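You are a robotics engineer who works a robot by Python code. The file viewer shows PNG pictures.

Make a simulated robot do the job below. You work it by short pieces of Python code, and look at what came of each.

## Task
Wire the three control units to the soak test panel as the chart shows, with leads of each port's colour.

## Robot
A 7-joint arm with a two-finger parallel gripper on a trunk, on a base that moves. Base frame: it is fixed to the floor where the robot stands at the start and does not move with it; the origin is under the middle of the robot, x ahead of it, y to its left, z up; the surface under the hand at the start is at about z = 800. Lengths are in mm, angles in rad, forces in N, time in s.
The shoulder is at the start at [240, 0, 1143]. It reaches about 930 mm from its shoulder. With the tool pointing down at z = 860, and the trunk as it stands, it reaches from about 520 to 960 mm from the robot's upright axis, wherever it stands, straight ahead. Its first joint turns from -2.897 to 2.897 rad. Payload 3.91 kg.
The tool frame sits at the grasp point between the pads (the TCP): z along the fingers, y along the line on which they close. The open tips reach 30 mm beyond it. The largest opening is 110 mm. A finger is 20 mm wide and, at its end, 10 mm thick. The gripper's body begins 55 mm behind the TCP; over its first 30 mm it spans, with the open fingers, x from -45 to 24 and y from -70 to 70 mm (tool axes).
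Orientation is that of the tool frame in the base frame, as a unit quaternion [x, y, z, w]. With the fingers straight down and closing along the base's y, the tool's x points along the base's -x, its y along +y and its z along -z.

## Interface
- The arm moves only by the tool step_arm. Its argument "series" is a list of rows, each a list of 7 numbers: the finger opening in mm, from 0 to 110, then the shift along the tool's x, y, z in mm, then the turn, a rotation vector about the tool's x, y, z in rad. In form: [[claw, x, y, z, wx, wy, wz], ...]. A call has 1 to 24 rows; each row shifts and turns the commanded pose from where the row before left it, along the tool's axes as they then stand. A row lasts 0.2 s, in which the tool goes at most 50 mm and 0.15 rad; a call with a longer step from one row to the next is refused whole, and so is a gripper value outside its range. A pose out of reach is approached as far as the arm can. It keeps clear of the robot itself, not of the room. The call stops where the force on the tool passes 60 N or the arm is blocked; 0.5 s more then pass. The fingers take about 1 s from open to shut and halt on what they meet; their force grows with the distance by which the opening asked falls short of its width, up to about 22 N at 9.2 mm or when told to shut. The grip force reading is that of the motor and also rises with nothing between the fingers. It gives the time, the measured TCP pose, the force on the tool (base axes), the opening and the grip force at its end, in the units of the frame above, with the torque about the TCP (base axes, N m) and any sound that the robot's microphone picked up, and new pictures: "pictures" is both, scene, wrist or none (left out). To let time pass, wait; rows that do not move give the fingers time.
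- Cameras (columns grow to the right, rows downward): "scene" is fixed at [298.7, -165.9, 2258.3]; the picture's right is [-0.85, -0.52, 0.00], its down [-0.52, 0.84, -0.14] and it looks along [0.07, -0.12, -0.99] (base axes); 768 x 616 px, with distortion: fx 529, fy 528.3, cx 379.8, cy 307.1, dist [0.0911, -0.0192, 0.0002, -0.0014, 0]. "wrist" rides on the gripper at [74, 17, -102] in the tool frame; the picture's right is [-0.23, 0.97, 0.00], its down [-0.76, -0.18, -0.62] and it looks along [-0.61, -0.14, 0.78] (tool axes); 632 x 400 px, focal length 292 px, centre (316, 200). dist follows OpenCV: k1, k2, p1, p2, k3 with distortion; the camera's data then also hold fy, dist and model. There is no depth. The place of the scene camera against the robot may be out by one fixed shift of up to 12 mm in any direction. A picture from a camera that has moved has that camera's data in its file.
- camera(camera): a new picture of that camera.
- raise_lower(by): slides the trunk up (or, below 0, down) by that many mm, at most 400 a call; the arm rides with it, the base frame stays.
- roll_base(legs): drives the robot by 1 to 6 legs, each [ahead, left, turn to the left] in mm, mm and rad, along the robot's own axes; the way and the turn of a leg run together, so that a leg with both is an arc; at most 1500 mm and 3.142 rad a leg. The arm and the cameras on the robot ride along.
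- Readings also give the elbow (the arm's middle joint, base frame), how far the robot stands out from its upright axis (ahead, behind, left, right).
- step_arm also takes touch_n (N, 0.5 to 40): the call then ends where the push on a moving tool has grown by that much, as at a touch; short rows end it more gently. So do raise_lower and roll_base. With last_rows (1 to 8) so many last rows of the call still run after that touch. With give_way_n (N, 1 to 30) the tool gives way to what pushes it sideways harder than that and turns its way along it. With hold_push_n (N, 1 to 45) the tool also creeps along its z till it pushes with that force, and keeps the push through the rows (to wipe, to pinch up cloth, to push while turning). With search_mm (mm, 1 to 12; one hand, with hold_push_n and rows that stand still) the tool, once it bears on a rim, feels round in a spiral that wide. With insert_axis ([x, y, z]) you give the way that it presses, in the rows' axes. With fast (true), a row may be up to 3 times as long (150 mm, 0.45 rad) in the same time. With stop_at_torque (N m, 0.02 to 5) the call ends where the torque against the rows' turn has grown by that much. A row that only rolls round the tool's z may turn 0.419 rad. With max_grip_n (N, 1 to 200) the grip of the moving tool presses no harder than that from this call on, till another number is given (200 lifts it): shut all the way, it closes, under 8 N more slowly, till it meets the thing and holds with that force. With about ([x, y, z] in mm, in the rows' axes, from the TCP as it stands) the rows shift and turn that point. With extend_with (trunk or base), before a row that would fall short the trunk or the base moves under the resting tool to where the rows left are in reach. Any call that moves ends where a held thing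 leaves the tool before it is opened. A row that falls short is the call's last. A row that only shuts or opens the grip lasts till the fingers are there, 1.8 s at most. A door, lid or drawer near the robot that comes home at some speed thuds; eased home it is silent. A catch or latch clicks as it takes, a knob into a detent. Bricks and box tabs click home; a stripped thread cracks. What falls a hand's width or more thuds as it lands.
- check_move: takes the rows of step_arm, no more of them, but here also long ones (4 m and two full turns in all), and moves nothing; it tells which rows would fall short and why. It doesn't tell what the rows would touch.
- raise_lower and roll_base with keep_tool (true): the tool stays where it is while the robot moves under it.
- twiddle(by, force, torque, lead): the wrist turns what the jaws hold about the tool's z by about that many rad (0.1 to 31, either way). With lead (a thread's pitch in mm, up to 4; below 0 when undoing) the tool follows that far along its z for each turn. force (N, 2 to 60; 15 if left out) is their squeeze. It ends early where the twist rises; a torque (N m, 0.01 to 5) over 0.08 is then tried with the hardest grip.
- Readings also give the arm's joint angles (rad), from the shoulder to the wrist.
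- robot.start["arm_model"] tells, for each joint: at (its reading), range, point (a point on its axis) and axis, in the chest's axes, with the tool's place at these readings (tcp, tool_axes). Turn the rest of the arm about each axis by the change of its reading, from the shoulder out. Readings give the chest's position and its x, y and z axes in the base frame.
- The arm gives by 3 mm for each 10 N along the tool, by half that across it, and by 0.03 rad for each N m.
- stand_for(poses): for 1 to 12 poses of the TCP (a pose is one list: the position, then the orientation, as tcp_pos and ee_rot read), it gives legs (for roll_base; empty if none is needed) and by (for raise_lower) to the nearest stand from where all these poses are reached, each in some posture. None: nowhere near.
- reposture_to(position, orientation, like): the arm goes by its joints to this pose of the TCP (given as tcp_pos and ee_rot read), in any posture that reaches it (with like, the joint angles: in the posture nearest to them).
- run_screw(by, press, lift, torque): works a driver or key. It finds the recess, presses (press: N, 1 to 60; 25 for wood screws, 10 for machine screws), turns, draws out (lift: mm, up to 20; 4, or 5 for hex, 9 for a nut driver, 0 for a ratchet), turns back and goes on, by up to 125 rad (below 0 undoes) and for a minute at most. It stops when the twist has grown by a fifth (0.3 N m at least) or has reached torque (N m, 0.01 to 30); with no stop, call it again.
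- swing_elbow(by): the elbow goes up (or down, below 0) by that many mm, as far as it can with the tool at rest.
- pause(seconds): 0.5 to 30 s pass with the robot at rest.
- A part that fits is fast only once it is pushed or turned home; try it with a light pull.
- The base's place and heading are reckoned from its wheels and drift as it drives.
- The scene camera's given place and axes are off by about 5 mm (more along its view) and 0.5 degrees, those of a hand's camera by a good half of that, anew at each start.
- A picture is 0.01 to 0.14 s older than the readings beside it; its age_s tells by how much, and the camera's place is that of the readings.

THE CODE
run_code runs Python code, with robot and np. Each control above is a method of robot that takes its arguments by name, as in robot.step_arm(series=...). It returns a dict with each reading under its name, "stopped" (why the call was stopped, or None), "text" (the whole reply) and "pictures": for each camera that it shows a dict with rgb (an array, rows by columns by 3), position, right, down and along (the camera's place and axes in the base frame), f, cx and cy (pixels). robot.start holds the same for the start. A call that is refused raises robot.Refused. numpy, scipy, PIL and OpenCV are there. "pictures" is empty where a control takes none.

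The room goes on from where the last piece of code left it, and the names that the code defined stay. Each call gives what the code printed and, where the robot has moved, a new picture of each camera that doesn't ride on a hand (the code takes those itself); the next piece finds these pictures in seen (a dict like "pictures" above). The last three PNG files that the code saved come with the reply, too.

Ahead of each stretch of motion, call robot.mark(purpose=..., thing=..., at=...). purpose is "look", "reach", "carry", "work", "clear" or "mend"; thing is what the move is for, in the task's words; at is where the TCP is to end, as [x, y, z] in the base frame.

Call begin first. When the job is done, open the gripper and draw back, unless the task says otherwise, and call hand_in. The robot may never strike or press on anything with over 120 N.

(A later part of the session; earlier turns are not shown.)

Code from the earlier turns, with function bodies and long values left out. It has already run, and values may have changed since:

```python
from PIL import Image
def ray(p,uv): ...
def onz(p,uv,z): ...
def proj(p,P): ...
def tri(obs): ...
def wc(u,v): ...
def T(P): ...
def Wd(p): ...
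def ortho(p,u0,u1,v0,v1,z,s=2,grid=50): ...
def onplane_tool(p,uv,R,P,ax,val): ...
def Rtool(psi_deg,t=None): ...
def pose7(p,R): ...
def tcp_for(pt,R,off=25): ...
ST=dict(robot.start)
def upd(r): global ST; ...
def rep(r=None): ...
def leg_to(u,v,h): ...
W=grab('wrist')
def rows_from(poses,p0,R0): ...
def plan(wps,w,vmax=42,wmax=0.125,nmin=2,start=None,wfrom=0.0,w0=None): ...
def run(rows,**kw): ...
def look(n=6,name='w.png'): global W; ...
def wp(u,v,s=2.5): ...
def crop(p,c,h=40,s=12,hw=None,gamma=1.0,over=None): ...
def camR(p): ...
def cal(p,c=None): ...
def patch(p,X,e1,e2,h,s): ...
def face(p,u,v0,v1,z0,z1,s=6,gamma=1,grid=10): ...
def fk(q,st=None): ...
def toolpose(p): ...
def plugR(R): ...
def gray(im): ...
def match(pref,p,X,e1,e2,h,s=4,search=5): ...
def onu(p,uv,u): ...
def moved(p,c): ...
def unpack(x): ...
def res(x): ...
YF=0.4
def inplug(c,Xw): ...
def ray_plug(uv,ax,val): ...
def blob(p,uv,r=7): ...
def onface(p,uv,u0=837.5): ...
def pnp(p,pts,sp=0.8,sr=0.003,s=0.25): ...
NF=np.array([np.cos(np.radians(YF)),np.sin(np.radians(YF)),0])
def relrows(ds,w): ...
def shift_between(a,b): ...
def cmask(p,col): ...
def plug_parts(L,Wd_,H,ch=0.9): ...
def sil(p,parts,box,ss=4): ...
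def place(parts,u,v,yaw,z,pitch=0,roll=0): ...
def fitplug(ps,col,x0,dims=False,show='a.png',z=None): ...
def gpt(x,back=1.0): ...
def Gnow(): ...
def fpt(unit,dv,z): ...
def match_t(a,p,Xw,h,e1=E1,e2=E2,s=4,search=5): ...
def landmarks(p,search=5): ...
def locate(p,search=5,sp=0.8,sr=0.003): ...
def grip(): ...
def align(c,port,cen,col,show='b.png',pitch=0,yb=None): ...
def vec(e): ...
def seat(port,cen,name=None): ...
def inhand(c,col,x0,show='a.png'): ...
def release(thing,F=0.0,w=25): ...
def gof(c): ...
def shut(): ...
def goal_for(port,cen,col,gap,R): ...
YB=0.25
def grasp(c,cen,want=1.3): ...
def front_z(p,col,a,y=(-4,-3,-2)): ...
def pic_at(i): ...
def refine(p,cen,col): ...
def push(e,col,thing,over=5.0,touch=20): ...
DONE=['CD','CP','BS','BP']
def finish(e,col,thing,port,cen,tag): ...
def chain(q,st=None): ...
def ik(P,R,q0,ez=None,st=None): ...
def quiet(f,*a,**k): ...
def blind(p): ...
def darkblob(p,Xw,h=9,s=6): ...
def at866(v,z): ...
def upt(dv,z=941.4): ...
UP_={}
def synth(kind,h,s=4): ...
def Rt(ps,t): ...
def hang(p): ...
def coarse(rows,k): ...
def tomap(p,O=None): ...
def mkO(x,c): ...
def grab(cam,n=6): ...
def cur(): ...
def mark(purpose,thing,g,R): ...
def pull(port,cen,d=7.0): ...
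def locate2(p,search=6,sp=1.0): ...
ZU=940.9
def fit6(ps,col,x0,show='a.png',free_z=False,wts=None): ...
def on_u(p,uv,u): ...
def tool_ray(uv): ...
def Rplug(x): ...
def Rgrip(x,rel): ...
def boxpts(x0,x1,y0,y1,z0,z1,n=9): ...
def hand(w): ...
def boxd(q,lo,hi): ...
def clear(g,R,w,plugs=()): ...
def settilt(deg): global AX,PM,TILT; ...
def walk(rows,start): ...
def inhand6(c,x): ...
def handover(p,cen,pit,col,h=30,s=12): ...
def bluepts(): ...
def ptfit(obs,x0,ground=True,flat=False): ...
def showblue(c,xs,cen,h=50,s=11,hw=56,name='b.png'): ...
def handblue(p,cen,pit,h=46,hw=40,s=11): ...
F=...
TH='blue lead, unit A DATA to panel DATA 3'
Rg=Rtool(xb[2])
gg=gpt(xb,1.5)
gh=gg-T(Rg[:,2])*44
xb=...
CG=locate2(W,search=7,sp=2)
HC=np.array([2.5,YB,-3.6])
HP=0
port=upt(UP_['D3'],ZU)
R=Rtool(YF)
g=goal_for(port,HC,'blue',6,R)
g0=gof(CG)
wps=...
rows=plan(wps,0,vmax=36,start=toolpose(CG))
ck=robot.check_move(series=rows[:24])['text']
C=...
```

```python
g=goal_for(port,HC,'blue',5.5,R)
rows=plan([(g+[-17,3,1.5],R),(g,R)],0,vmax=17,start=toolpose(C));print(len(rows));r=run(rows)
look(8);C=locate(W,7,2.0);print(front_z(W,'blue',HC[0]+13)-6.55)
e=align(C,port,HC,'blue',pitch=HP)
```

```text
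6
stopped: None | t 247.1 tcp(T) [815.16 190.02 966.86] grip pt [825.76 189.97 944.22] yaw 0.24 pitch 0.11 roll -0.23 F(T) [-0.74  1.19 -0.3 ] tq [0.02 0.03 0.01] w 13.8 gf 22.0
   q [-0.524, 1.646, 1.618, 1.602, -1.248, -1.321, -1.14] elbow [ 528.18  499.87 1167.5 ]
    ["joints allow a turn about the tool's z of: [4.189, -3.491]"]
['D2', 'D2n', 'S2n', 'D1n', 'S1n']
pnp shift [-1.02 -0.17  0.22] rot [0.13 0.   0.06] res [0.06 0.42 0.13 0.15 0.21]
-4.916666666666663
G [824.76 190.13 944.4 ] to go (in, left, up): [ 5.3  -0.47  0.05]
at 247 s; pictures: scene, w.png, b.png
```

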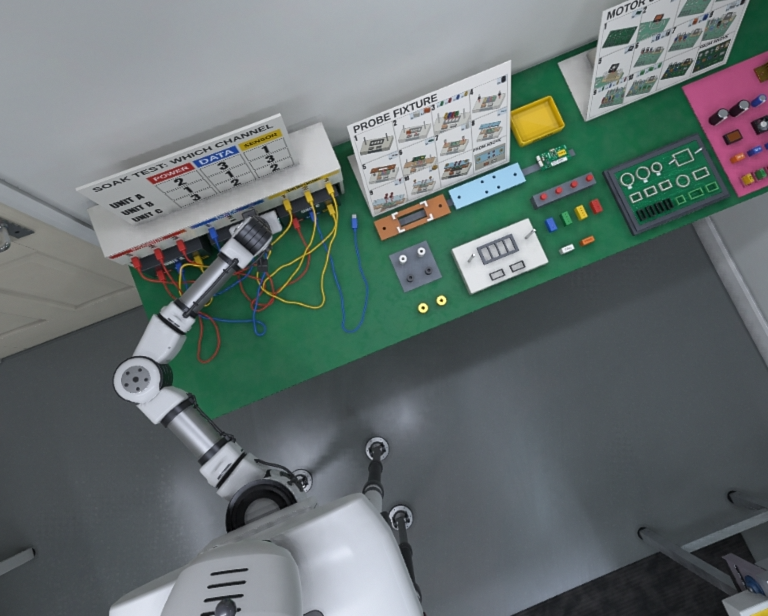

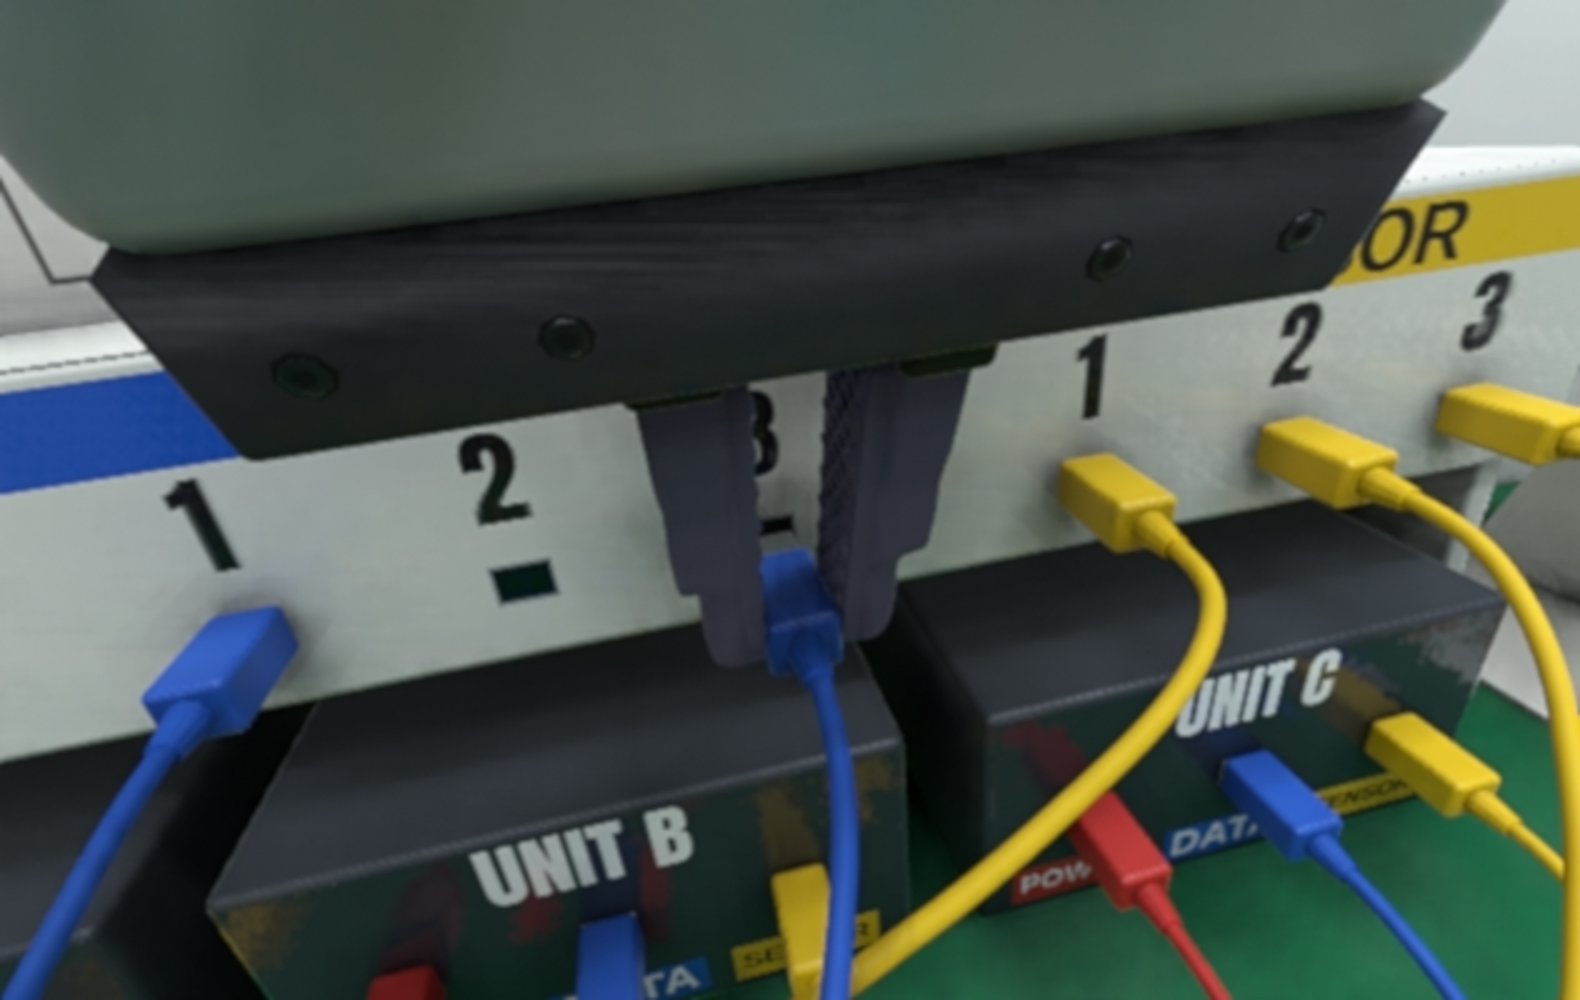

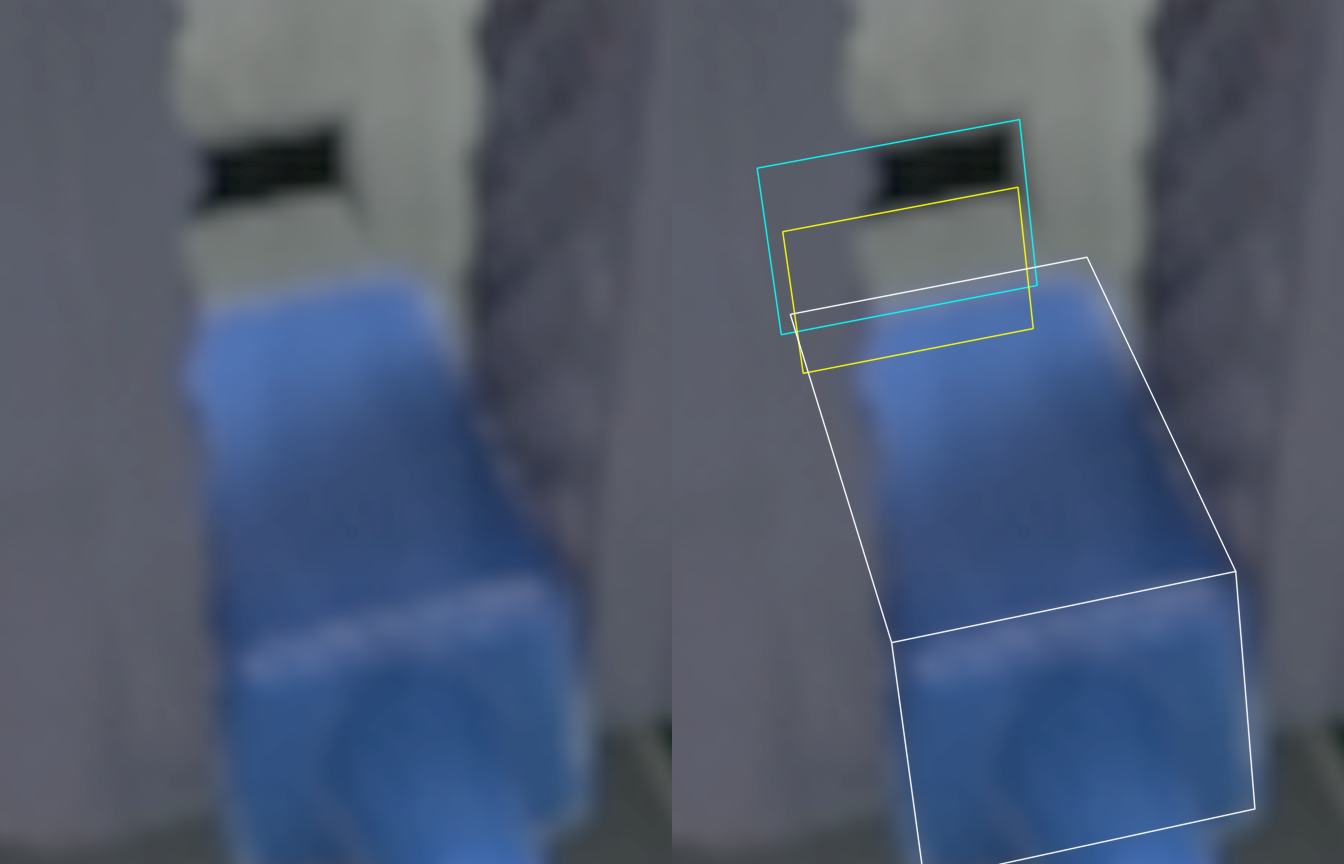

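```python
HC=np.array([2.3,YB,-4.1])
C,F=finish(np.array([e[0]+0.2,-0.25,0.45]),'blue',TH,port,HC,'D3')
if F is not None and F<2.5:
    run(relrows([-NF*(5-F)/2.8],0));C=seat(port,HC);F=T(ST['ft_force'])@NF;print('pull force %.1f'%F)
sc=grab('scene',8)
Image.fromarray(ortho(sc,430,900,-300,480,803,1.9,50)).save('s.png')
```

```text
stopped: None | t 249.2 tcp(T) [829.91 189.36 967.81] grip pt [840.15 189.35 945.01] yaw 0.12 pitch -0.81 roll -0.08 F(T) [-17.95   1.94   1.9 ] tq [0.02 0.5  0.08] w 13.8 gf 21.8
   q [-0.49, 1.635, 1.609, 1.517, -1.267, -1.325, -1.082] elbow [ 533.23  489.83 1164.3 ]
    ["joints allow a turn about the tool's z of: [4.014, -3.316]", 'heard: snap']
stopped: None | t 250.0 tcp(T) [829.18 188.83 967.65] grip pt [839.83 188.78 945.03] yaw 0.16 pitch 0.21 roll -0.21 F(T) [-0.3  -1.46  1.  ] tq [-0.02  0.04 -0.03] w 13.8 gf 21.6
   q [-0.501, 1.634, 1.607, 1.538, -1.25, -1.318, -1.096] elbow [ 531.26  494.94 1162.9 ]
    ["joints allow a turn about the tool's z of: [4.014, -3.491]"]
['D2', 'D2n', 'S2n', 'D1n', 'S1n']
pnp shift [-0.08  0.59  0.34] rot [ 0.06 -0.03  0.06] res [0.1  0.35 0.1  0.13 0.22]
port in plug frame [16.73  0.46 -4.59]  body-to-face gap 1.43
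pull force -0.3
stopped: None | t 250.4 tcp(T) [830.06 189.21 967.72] grip pt [840.81 189.09 945.15] yaw 0.10 pitch 0.48 roll -0.37 F(T) [ 5.5  -3.67  0.8 ] tq [-0.11 -0.13 -0.12] w 13.8 gf 21.5
   q [-0.504, 1.634, 1.607, 1.546, -1.243, -1.314, -1.101] elbow [ 529.63  491.05 1162.1 ]
    ["joints allow a turn about the tool's z of: [4.014, -3.491]"]
['D2', 'D2n', 'S2n', 'S1n']
pnp shift [-0.89  0.58  0.09] rot [ 0.05  0.02 -0.02] res [0.24 0.16 0.12 0.18]
port in plug frame [16.65  0.39 -4.41]  body-to-face gap 1.35
pull force 5.5
at 250 s; pictures: scene, w.png, s.png
```

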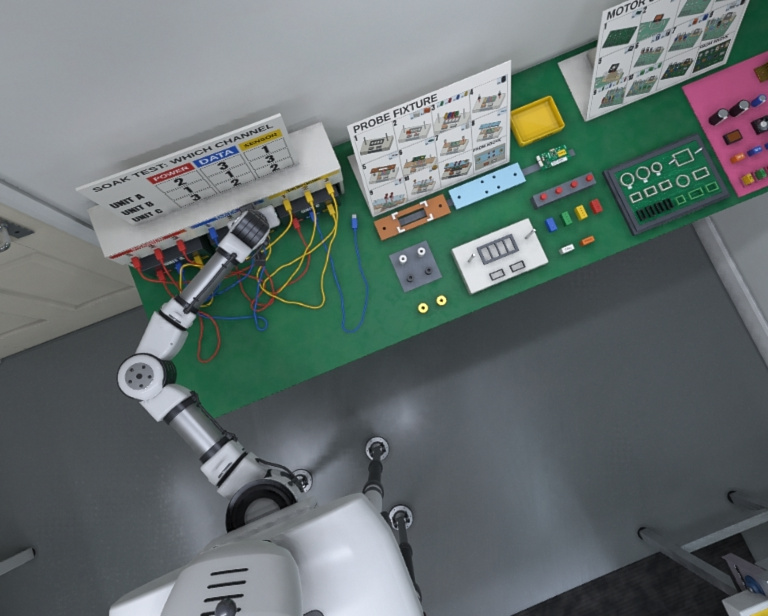

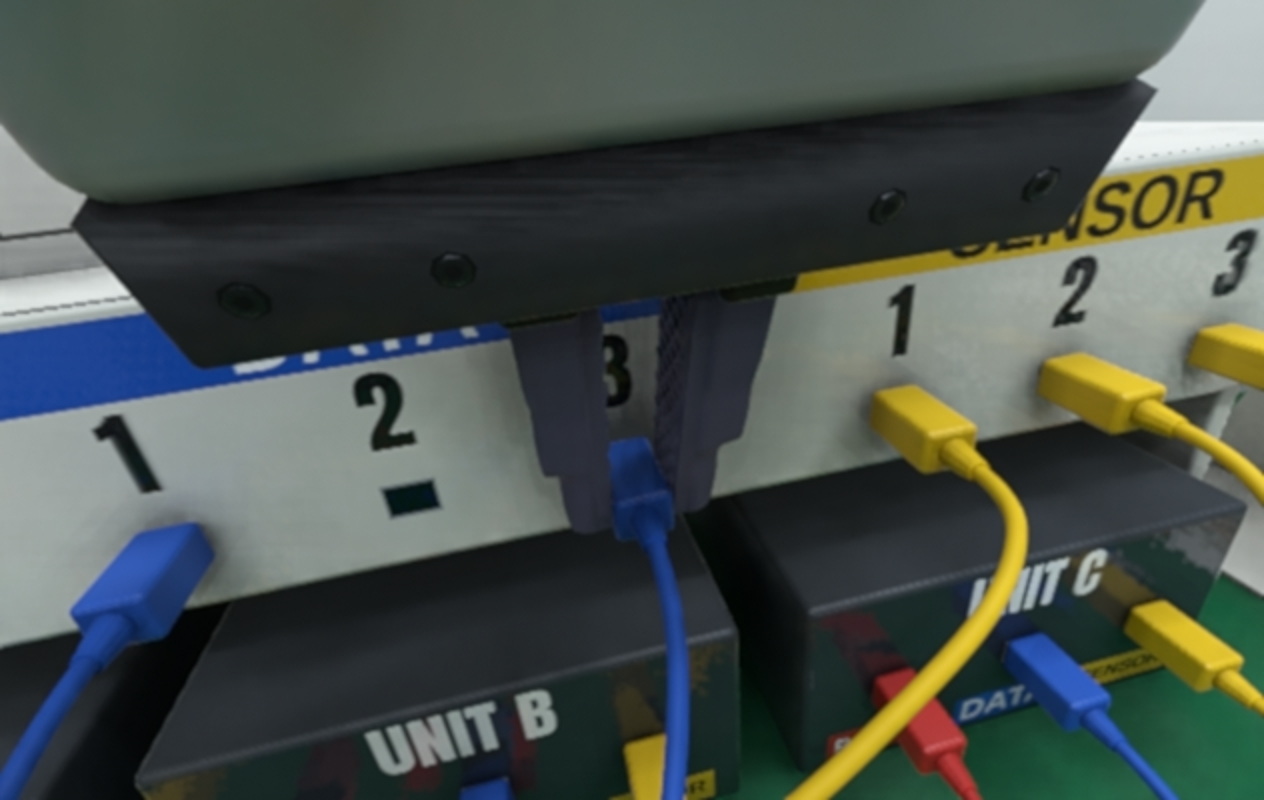

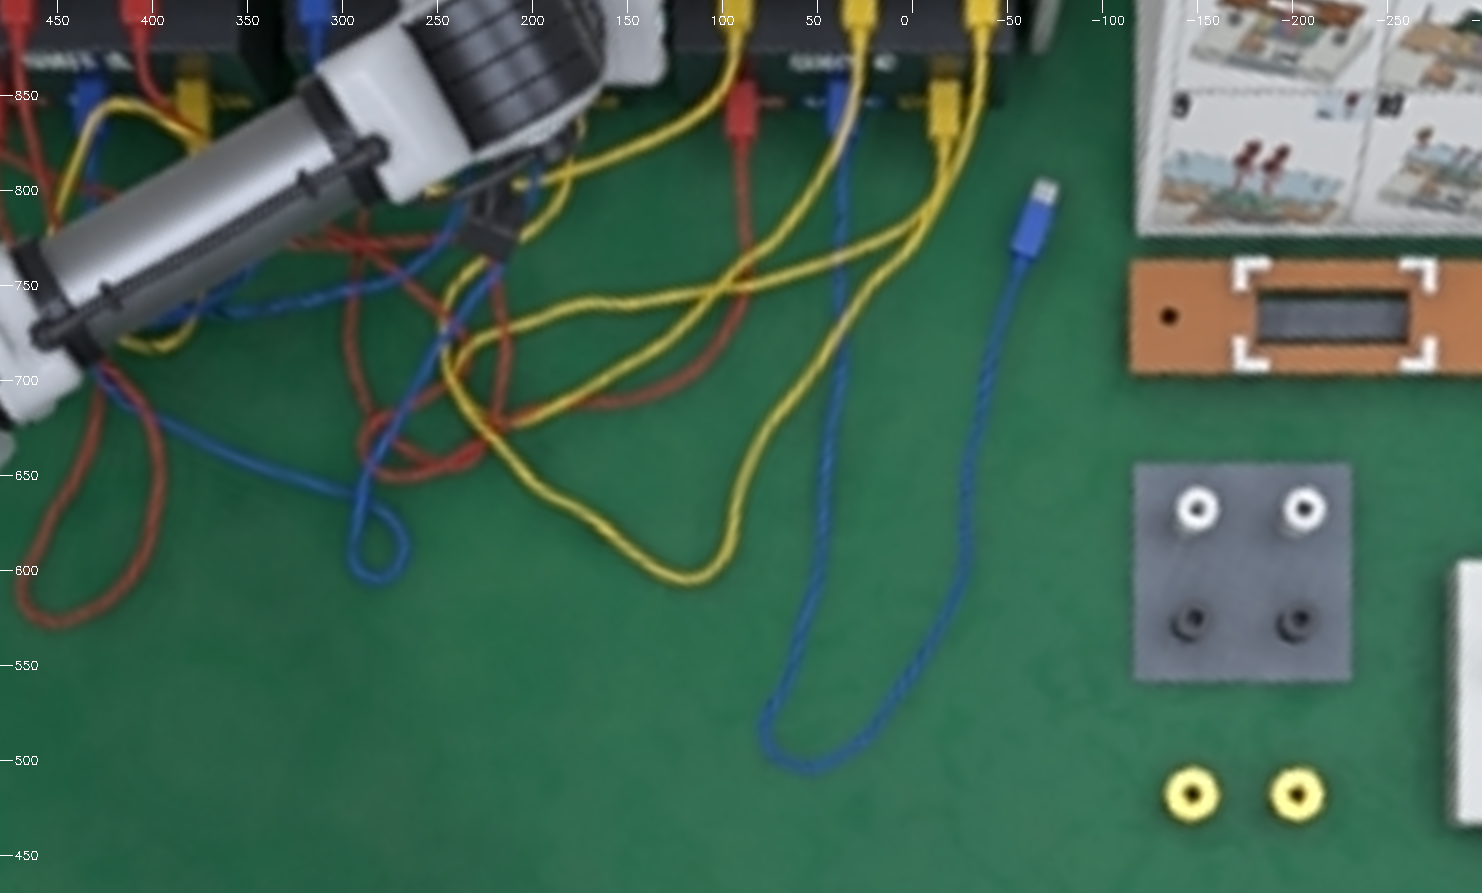

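```python
C=release(TH,F)
g0=gof(C);print(g0)
TH='blue lead, unit C DATA to panel DATA 2'
xb=(773,-43,-17.6)
Rg=Rtool(xb[2]);gg=gpt(xb,1.5);gh=gg-T(Rg[:,2])*44;print(gh)
wps=[(g0+[-12,0,25],Rtool(YF)),(np.array([790,70,980.]),Rtool(-6)),(np.array([748,-38,940.]),Rtool(-15)),(gh,Rg)]
rows=plan(wps,25,start=toolpose(C));print(len(rows))
ck=robot.check_move(series=rows[:24])['text'];print(ck)
if 'every row' in ck:
    mark('reach',TH,gg,Rg);r=run(rows)
    look(8);C=locate2(W,search=7,sp=2);print(gof(C))
    xb=fitplug([C],'blue',xb)
```

```text
['D2', 'D2n', 'S2n', 'D1n', 'S1n']
pnp shift [-0.97  0.49 -0.43] rot [0.03 0.08 0.08] res [0.09 0.46 0.12 0.12 0.25]
[839.94 191.07 945.21]
[753.85 -36.92 849.68]
12
every row is in reach
stopped: None | t 254.1 tcp(T) [743.07 -34.94 871.46] grip pt [753.13 -38.23 848.81] yaw -17.96 pitch 0.03 roll -0.08 F(T) [ 0.69 -0.61  0.2 ] tq [ 0.01 -0.01  0.  ] w 25.2 gf 0.1
   q [-0.079, 1.515, 1.728, 1.449, -1.126, -1.213, -1.171] elbow [ 560.7   344.38 1116.3 ]
    ["joints allow a turn about the tool's z of: [4.189, -3.316]"]
['C0', 'C-17', 'C-68']
shift [ 0.74  1.41 -0.04] rot [-0.02  0.01  0.06] res [0.01 0.09 0.11]
[753.92 -36.74 850.62]
blue [774.75 -42.63 -18.61]
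at 254 s; pictures: scene, w.png, a.png
```

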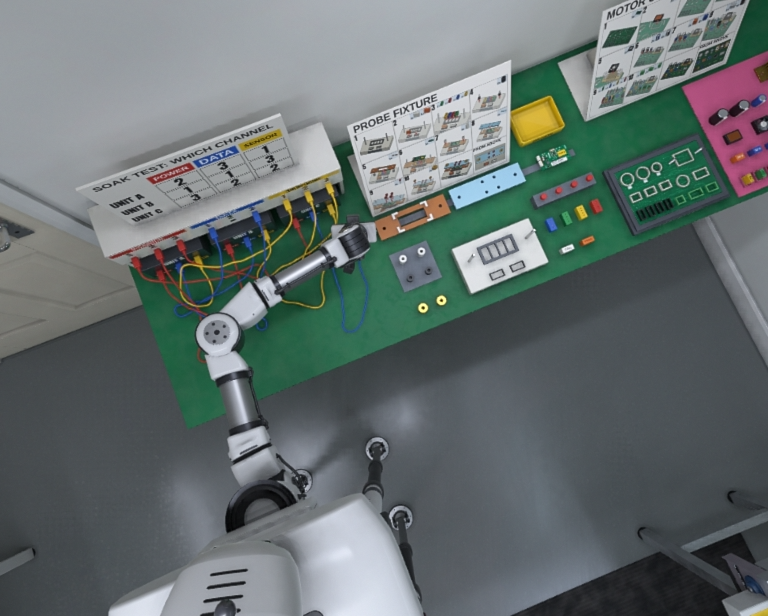

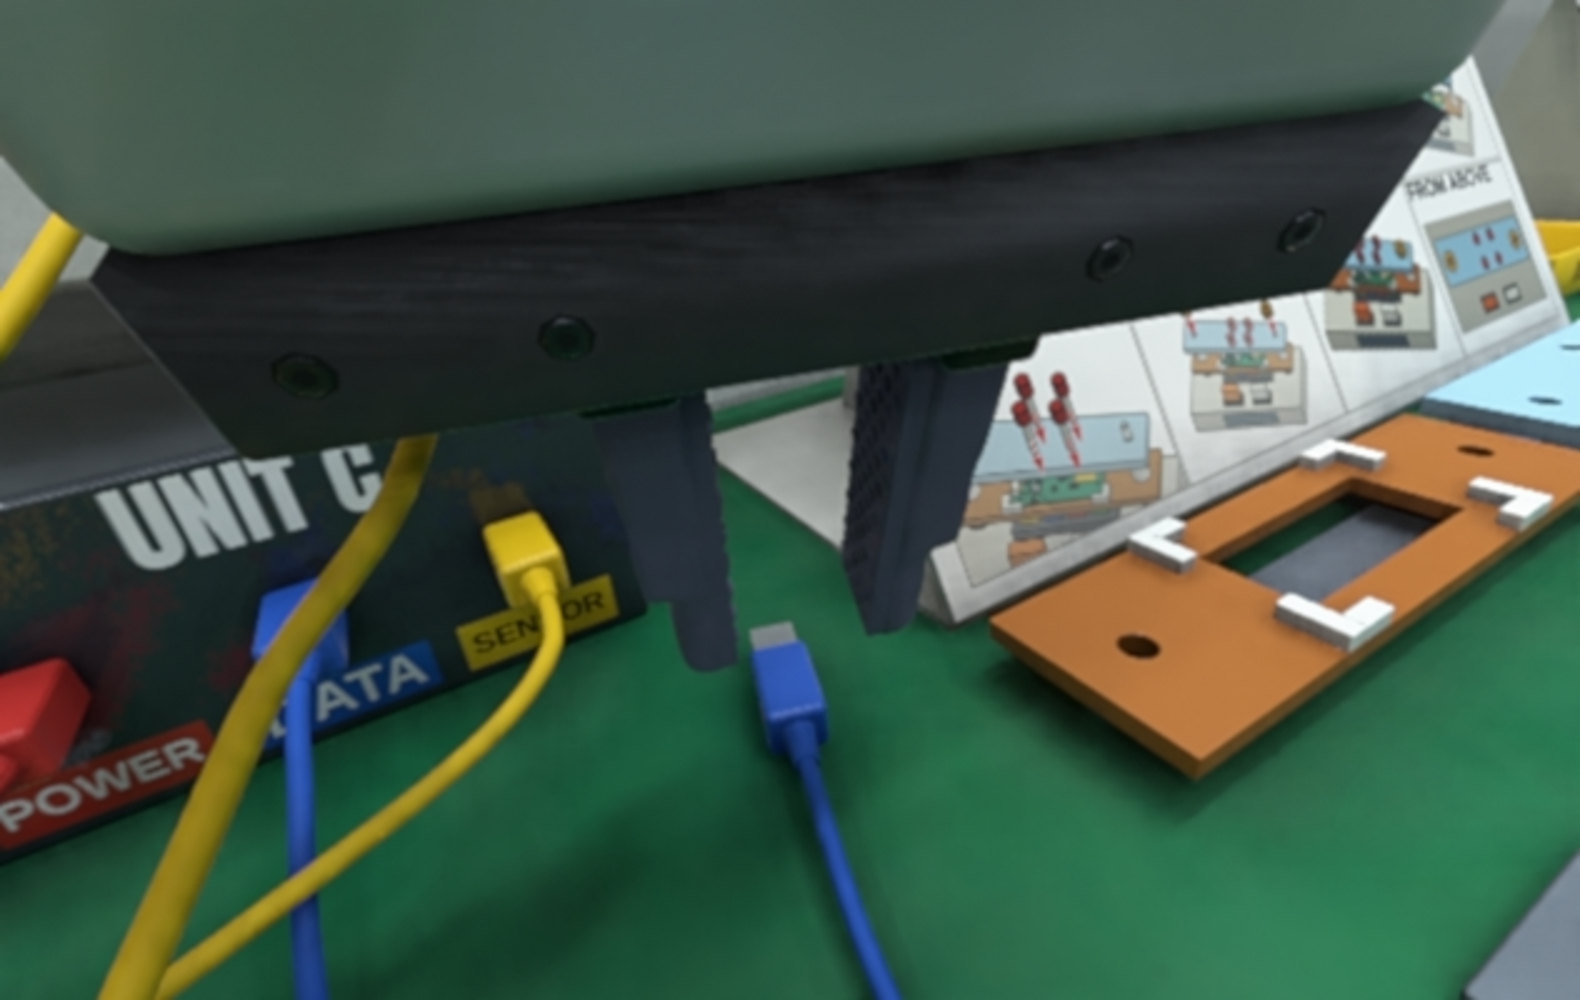

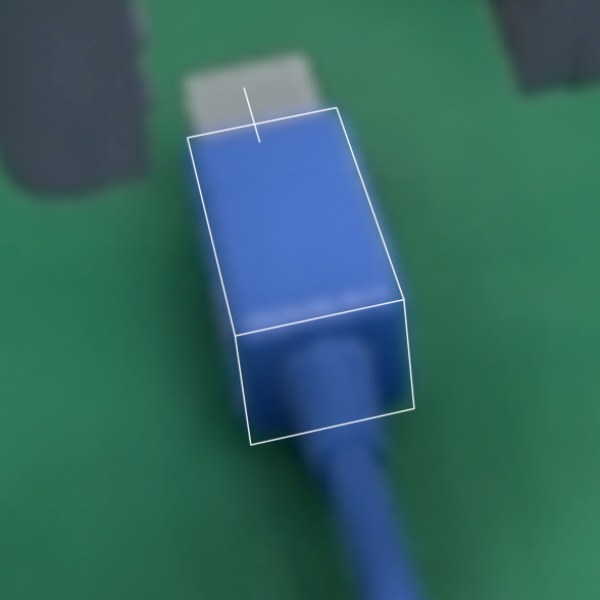

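```python
g=gpt(xb,1.8);R=Rtool(xb[2])
rows=plan([(g-T(R[:,2])*17,R),(g,R)],25,vmax=14,start=toolpose(C));print(len(rows));r=run(rows)
look(8);CG=locate2(W,search=7,sp=2);HC,HP=inhand(CG,'blue',xb,show=None)
Image.fromarray(handblue(W,HC,HP)).save('b.png')
```

```text
6
stopped: None | t 255.5 tcp(T) [763.88 -39.87 831.4 ] grip pt [773.9  -43.2  808.74] yaw -18.49 pitch -0.03 roll 0.04 F(T) [-0.55  0.59 -0.1 ] tq [ 0.01 -0.03 -0.01] w 25.2 gf 0.0
   q [-0.033, 1.461, 1.766, 1.323, -1.11, -1.134, -1.115] elbow [ 557.57  328.4  1095.1 ]
    ["joints allow a turn about the tool's z of: [4.189, -2.618]"]
['C-68']
shift [-0.52  1.6  -0.06] rot [0.02 0.03 0.03] res [0.02]
blue [774.34 -42.75 -18.29]
G [773.36 -41.52 809.6 ] in hand centre [ 1.72 -0.86 -3.65] yaw 0.18 pitch 0.06
at 256 s; pictures: scene, w.png, b.png
```

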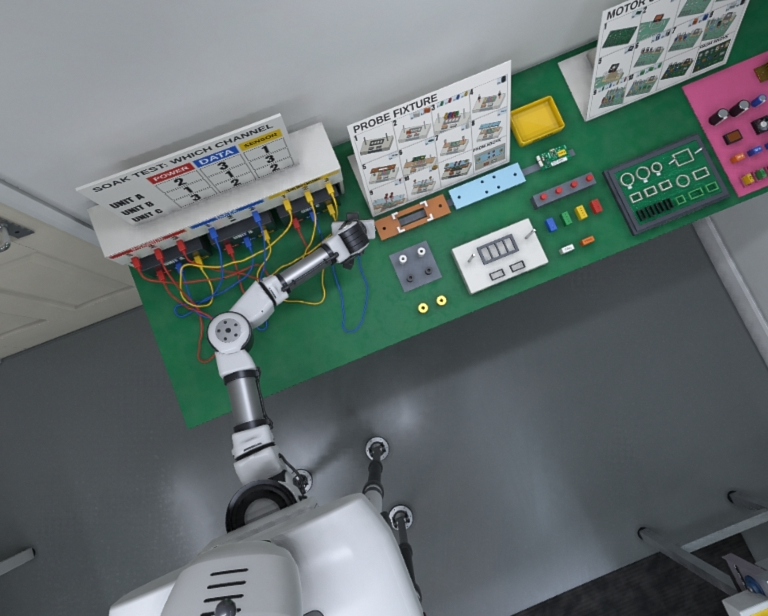

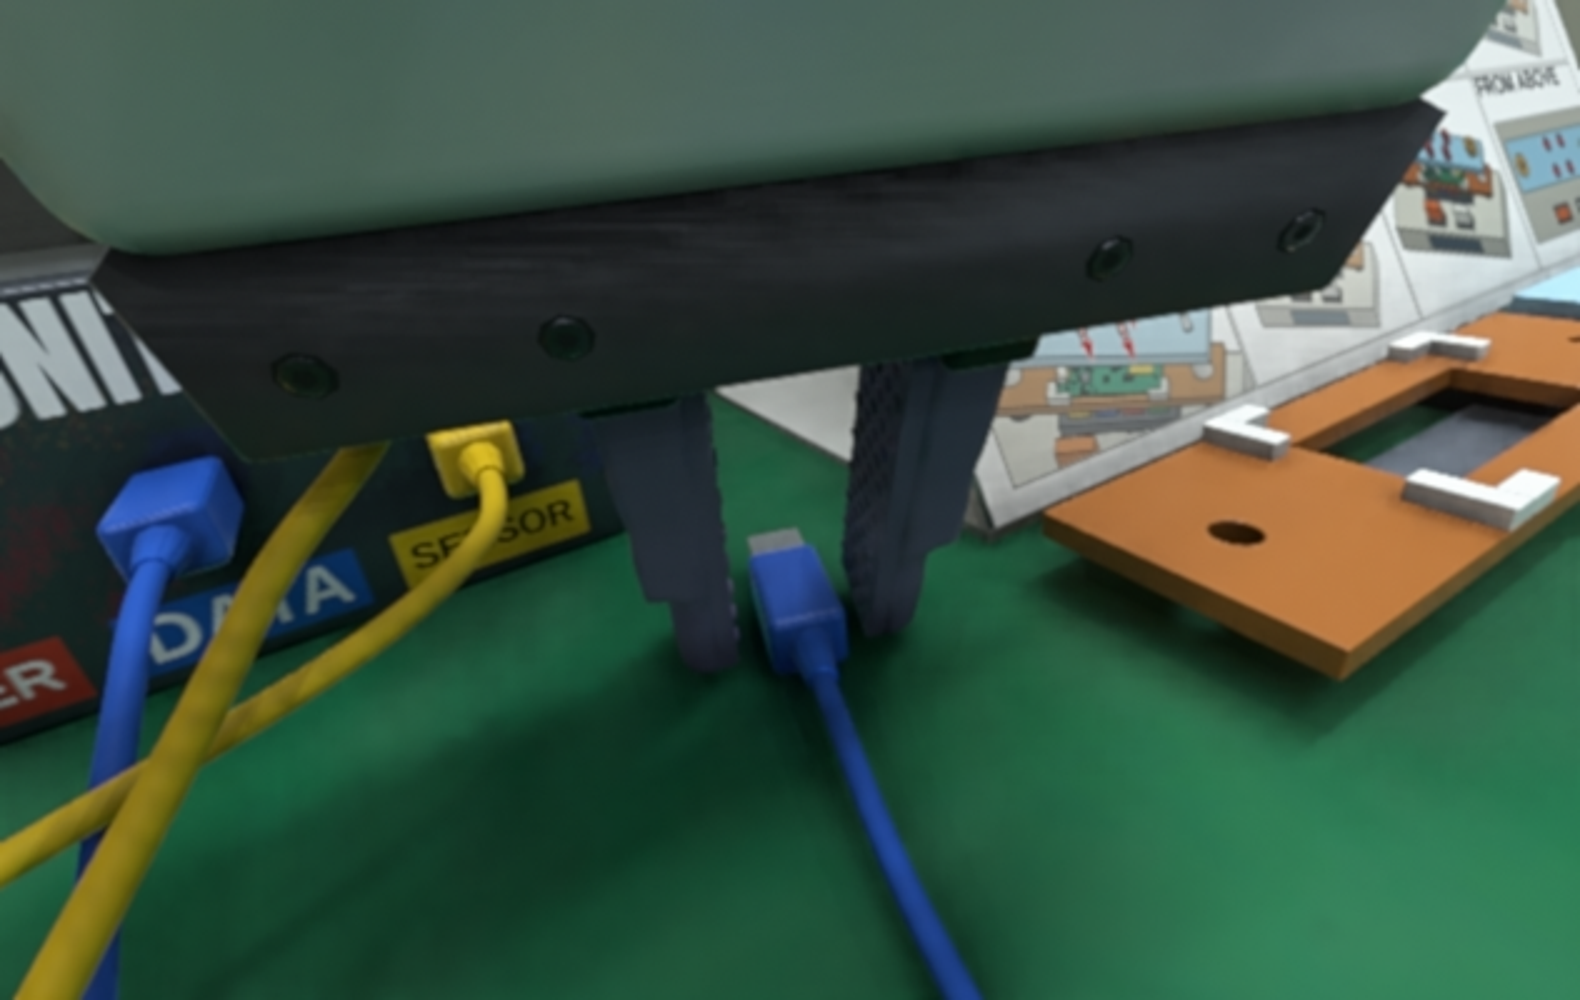

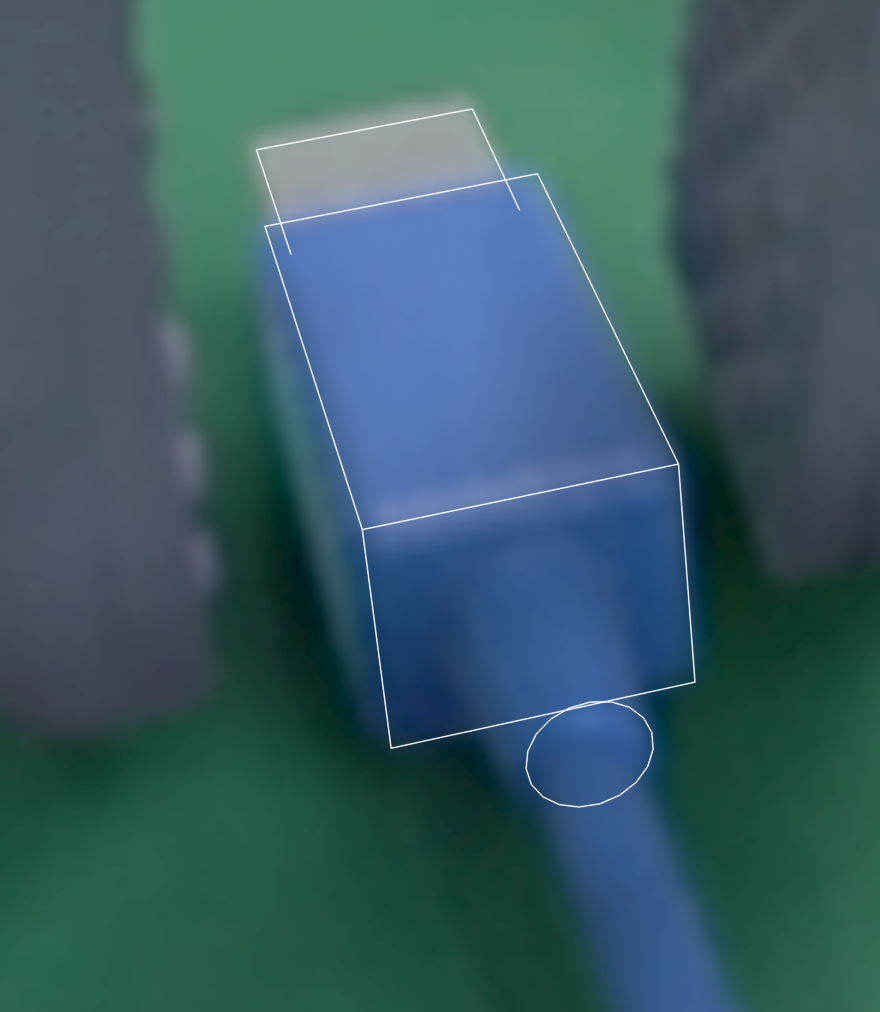

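```python
shut()
HC=np.array([2.4,YB,-3.8]);HP=0
port=upt(UP_['D2'],ZU);R=Rtool(YF);g=goal_for(port,HC,'blue',7,R);print(g)
mark('carry',TH,g,R)
g0=gof(CG)
wps=[(g0+[-23,6,52],Rtool(-17)),(np.array([722,-18,935.]),Rtool(-9)),(np.array([730,75,968.]),Rtool(5)),(np.array([766,195,966.]),Rtool(6)),(g+[-21,-1.5,3],R),(g,R)]
rows=plan(wps,0,vmax=35,start=toolpose(CG));print(len(rows))
ck=robot.check_move(series=rows[:24])['text'];print(ck)
if 'every row' in ck and 13<ST['width']<15:
    r=run(rows)
    look(8);C=locate(W,9,2.5);e=align(C,port,HC,'blue',pitch=HP)
```

```text
width 13.8 grip 22.2 F [ 0.46 -0.29  0.2 ]
[822.77 247.45 944.7 ]
15
every row is in reach
stopped: None | t 259.9 tcp(T) [812.92 246.42 964.71] grip pt [823.41 246.51 942.02] yaw 0.55 pitch -0.19 roll -0.02 F(T) [-0.25 -0.68  0.3 ] tq [-0.01  0.01 -0.01] w 13.8 gf 21.4
   q [-0.653, 1.637, 1.607, 1.66, -1.253, -1.309, -1.073] elbow [ 506.9   538.79 1164.5 ]
    ["joints allow a turn about the tool's z of: [4.014, -3.665]"]
['B18', 'S2n', 'D1n', 'S1n']
pnp shift [-0.95 -0.12  1.92] rot [ 0.16 -0.03  0.01] res [0.09 0.28 0.09 0.17]
G [822.5  246.66 943.95] to go (in, left, up): [7.29 0.71 0.82]
at 260 s; pictures: scene, w.png, b.png
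```

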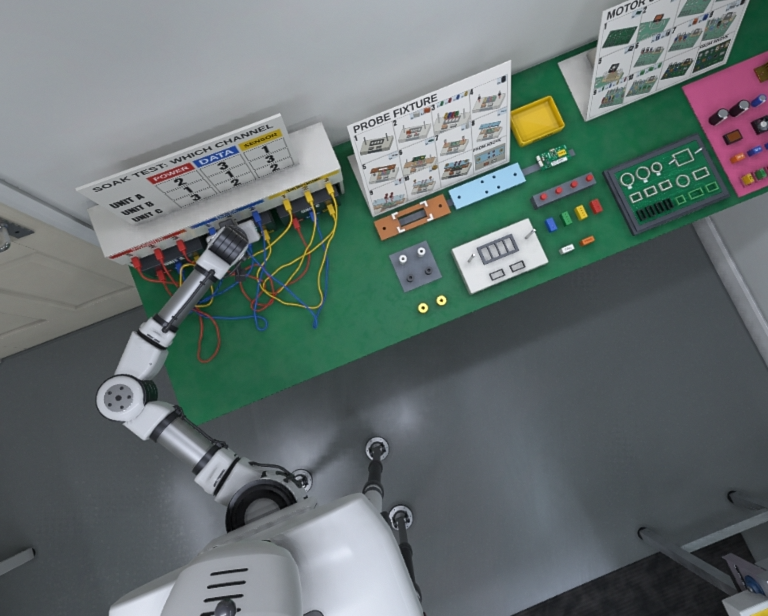

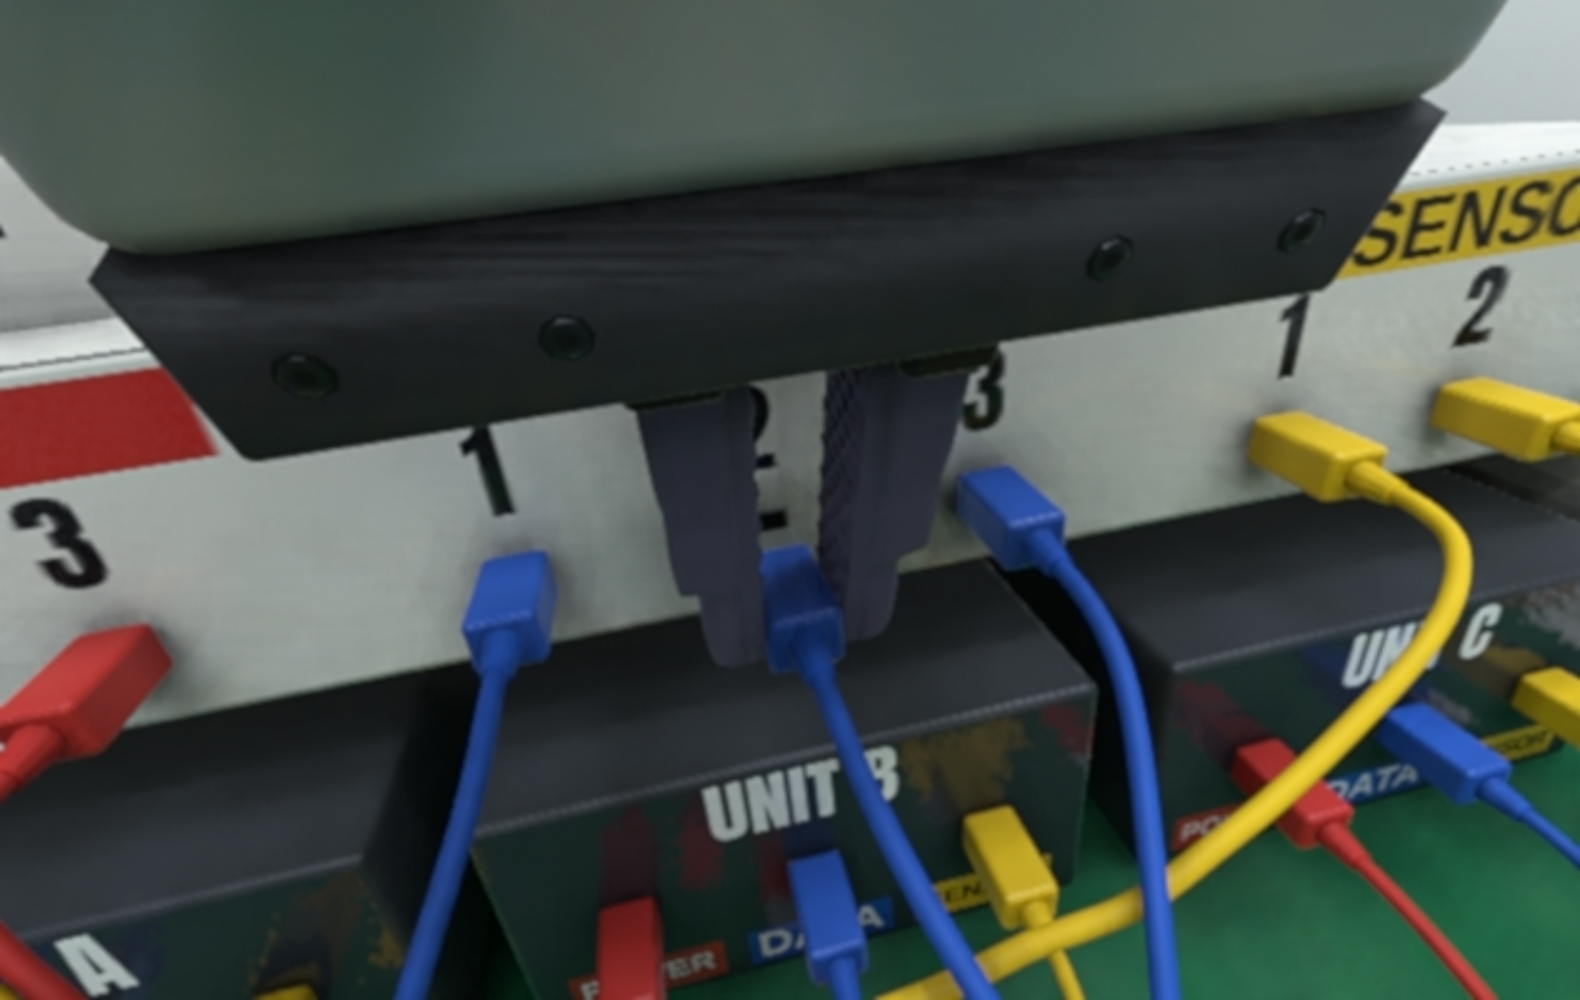

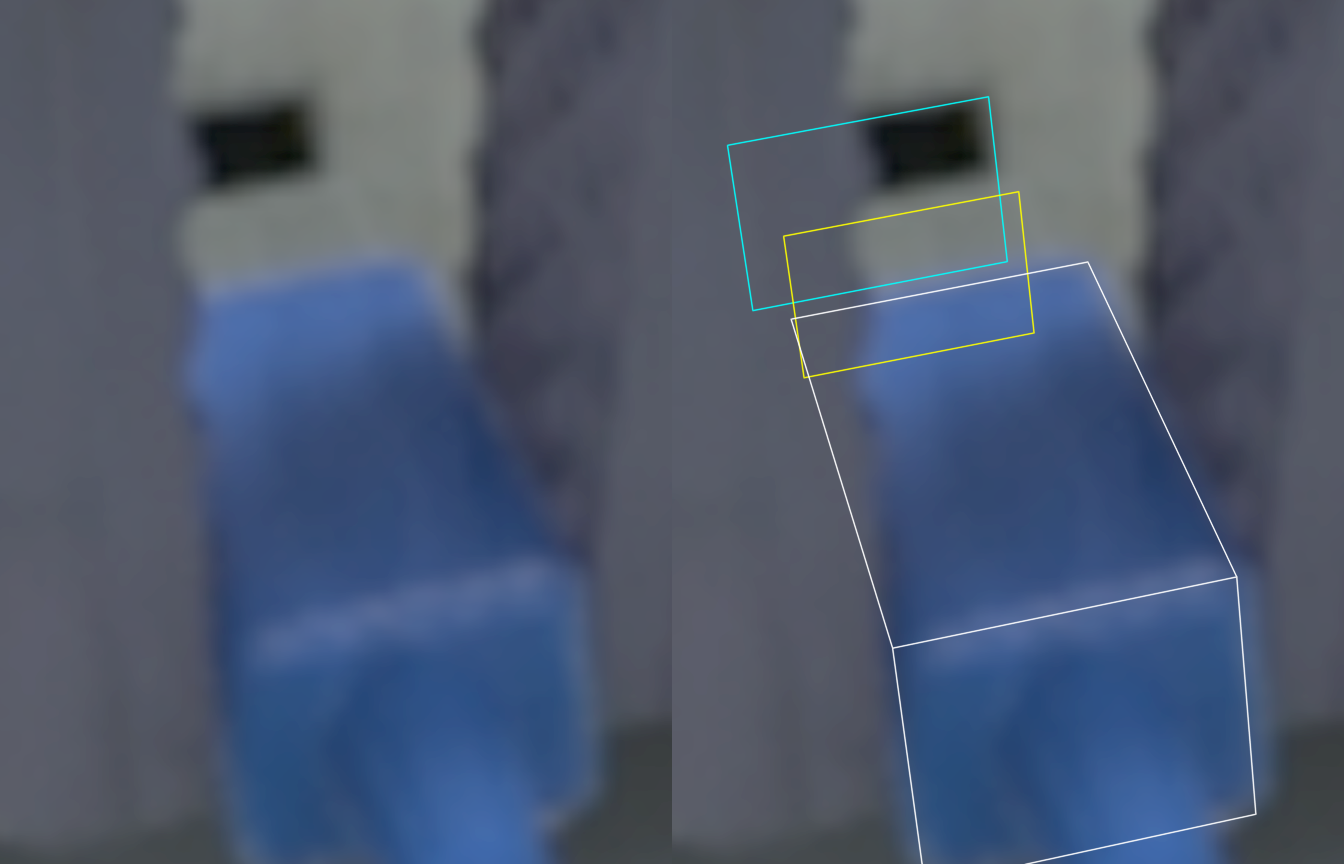

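```python
C,F=finish(np.array([e[0],0.55,0.4]),'blue',TH,port,HC,'D2')
if F is not None and F<2.5:
    run(relrows([-NF*(5-F)/2.8],0));C=seat(port,HC);F=T(ST['ft_force'])@NF;print('pull force %.1f'%F)
print(DONE)
```

```text
stopped: None | t 262.2 tcp(T) [831.88 247.35 967.77] grip pt [842.29 247.44 945.04] yaw 0.40 pitch -0.40 roll 0.05 F(T) [-9.63  2.9   0.4 ] tq [0.1  0.24 0.1 ] w 13.8 gf 22.8
   q [-0.616, 1.627, 1.6, 1.574, -1.265, -1.306, -1.016] elbow [ 510.24  529.23 1160.5 ]
    ["joints allow a turn about the tool's z of: [4.014, -3.491]", 'heard: snap']
stopped: None | t 263.0 tcp(T) [830.47 247.24 965.71] grip pt [841.3  247.23 943.18] yaw 0.23 pitch 0.66 roll -0.13 F(T) [ 9.59 -0.46 -0.7 ] tq [ 0.03 -0.18  0.04] w 13.8 gf 21.7
   q [-0.63, 1.646, 1.614, 1.599, -1.262, -1.278, -1.037] elbow [ 505.92  532.64 1168.7 ]
    ["joints allow a turn about the tool's z of: [4.014, -3.665]"]
['D1n', 'S1n']
pnp shift [-0.39  0.19  0.76] rot [ 0.02 -0.05 -0.04] res [0.04 0.03]
port in plug frame [15.16  0.53 -3.31]  body-to-face gap -0.24
pull force 9.6
['CD', 'CP', 'BS', 'BP', 'AS', 'AD', 'AP', 'CS', 'S2', 'S3', 'P3', 'S1', 'P1', 'BD', 'P2', 'D1', 'D3', 'D2']
at 263 s; pictures: scene, w.png
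```

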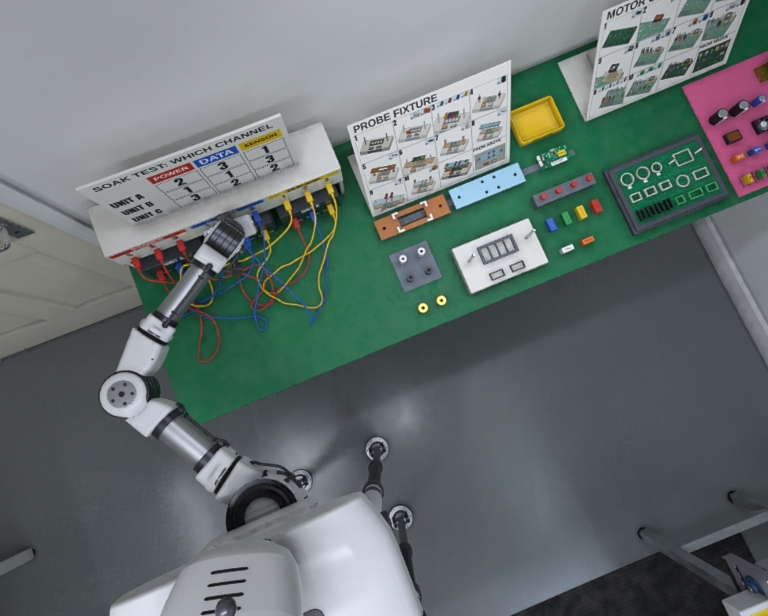

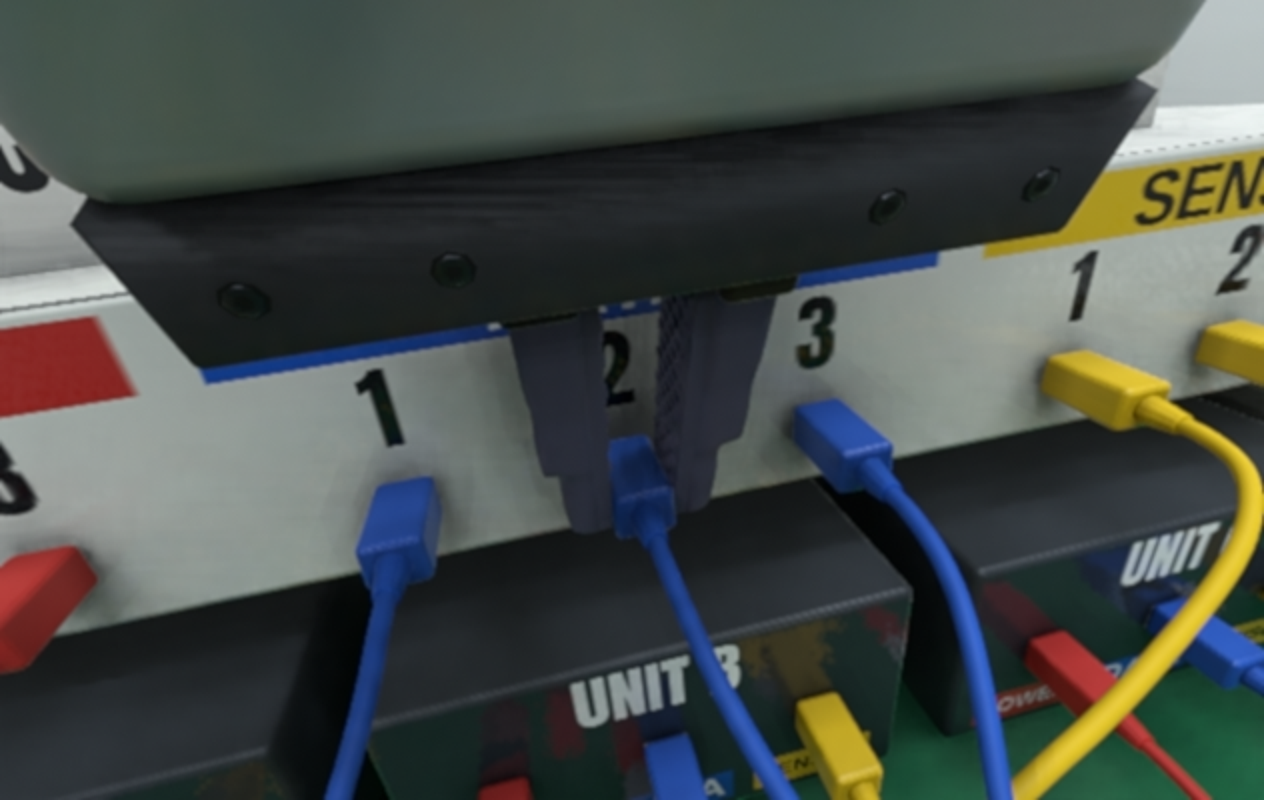

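```python
C=release(TH,F)
g0=gof(C)
ge=np.array([570,265,1010.]);Re=Rtool(0,np.radians(36))
rows=plan([(g0+[-12,0,25],Rtool(YF)),(np.array([760,252,1003.]),Rtool(0,np.radians(28))),(ge,Re)],70,start=toolpose(C),w0=25,wfrom=0.3)
ck=robot.check_move(series=rows[:24])['text'];print(len(rows),ck)
if 'every row' in ck:
    mark('clear',TH,ge,Re);r=run(rows)
    look(12)
    sc=grab('scene',12)
    Image.fromarray(ortho(sc,480,960,-160,620,803,1.9,50)).save('s.png')
```

```text
['D1n', 'D3n', 'S1n']
pnp shift [-1.75 -0.68  0.66] rot [ 0.03 -0.02 -0.12] res [0.05 0.16 0.12]
10 would fall short: row 9, 10 (row 9: joint 4 at its end (1 is at the shoulder); short by 5.0 mm and 0.0 rad; the last pose is in reach with the trunk moved by -50.0 mm; with extend_with the robot looks for a place from which the rows are in reach)
at 264 s; pictures: scene
```

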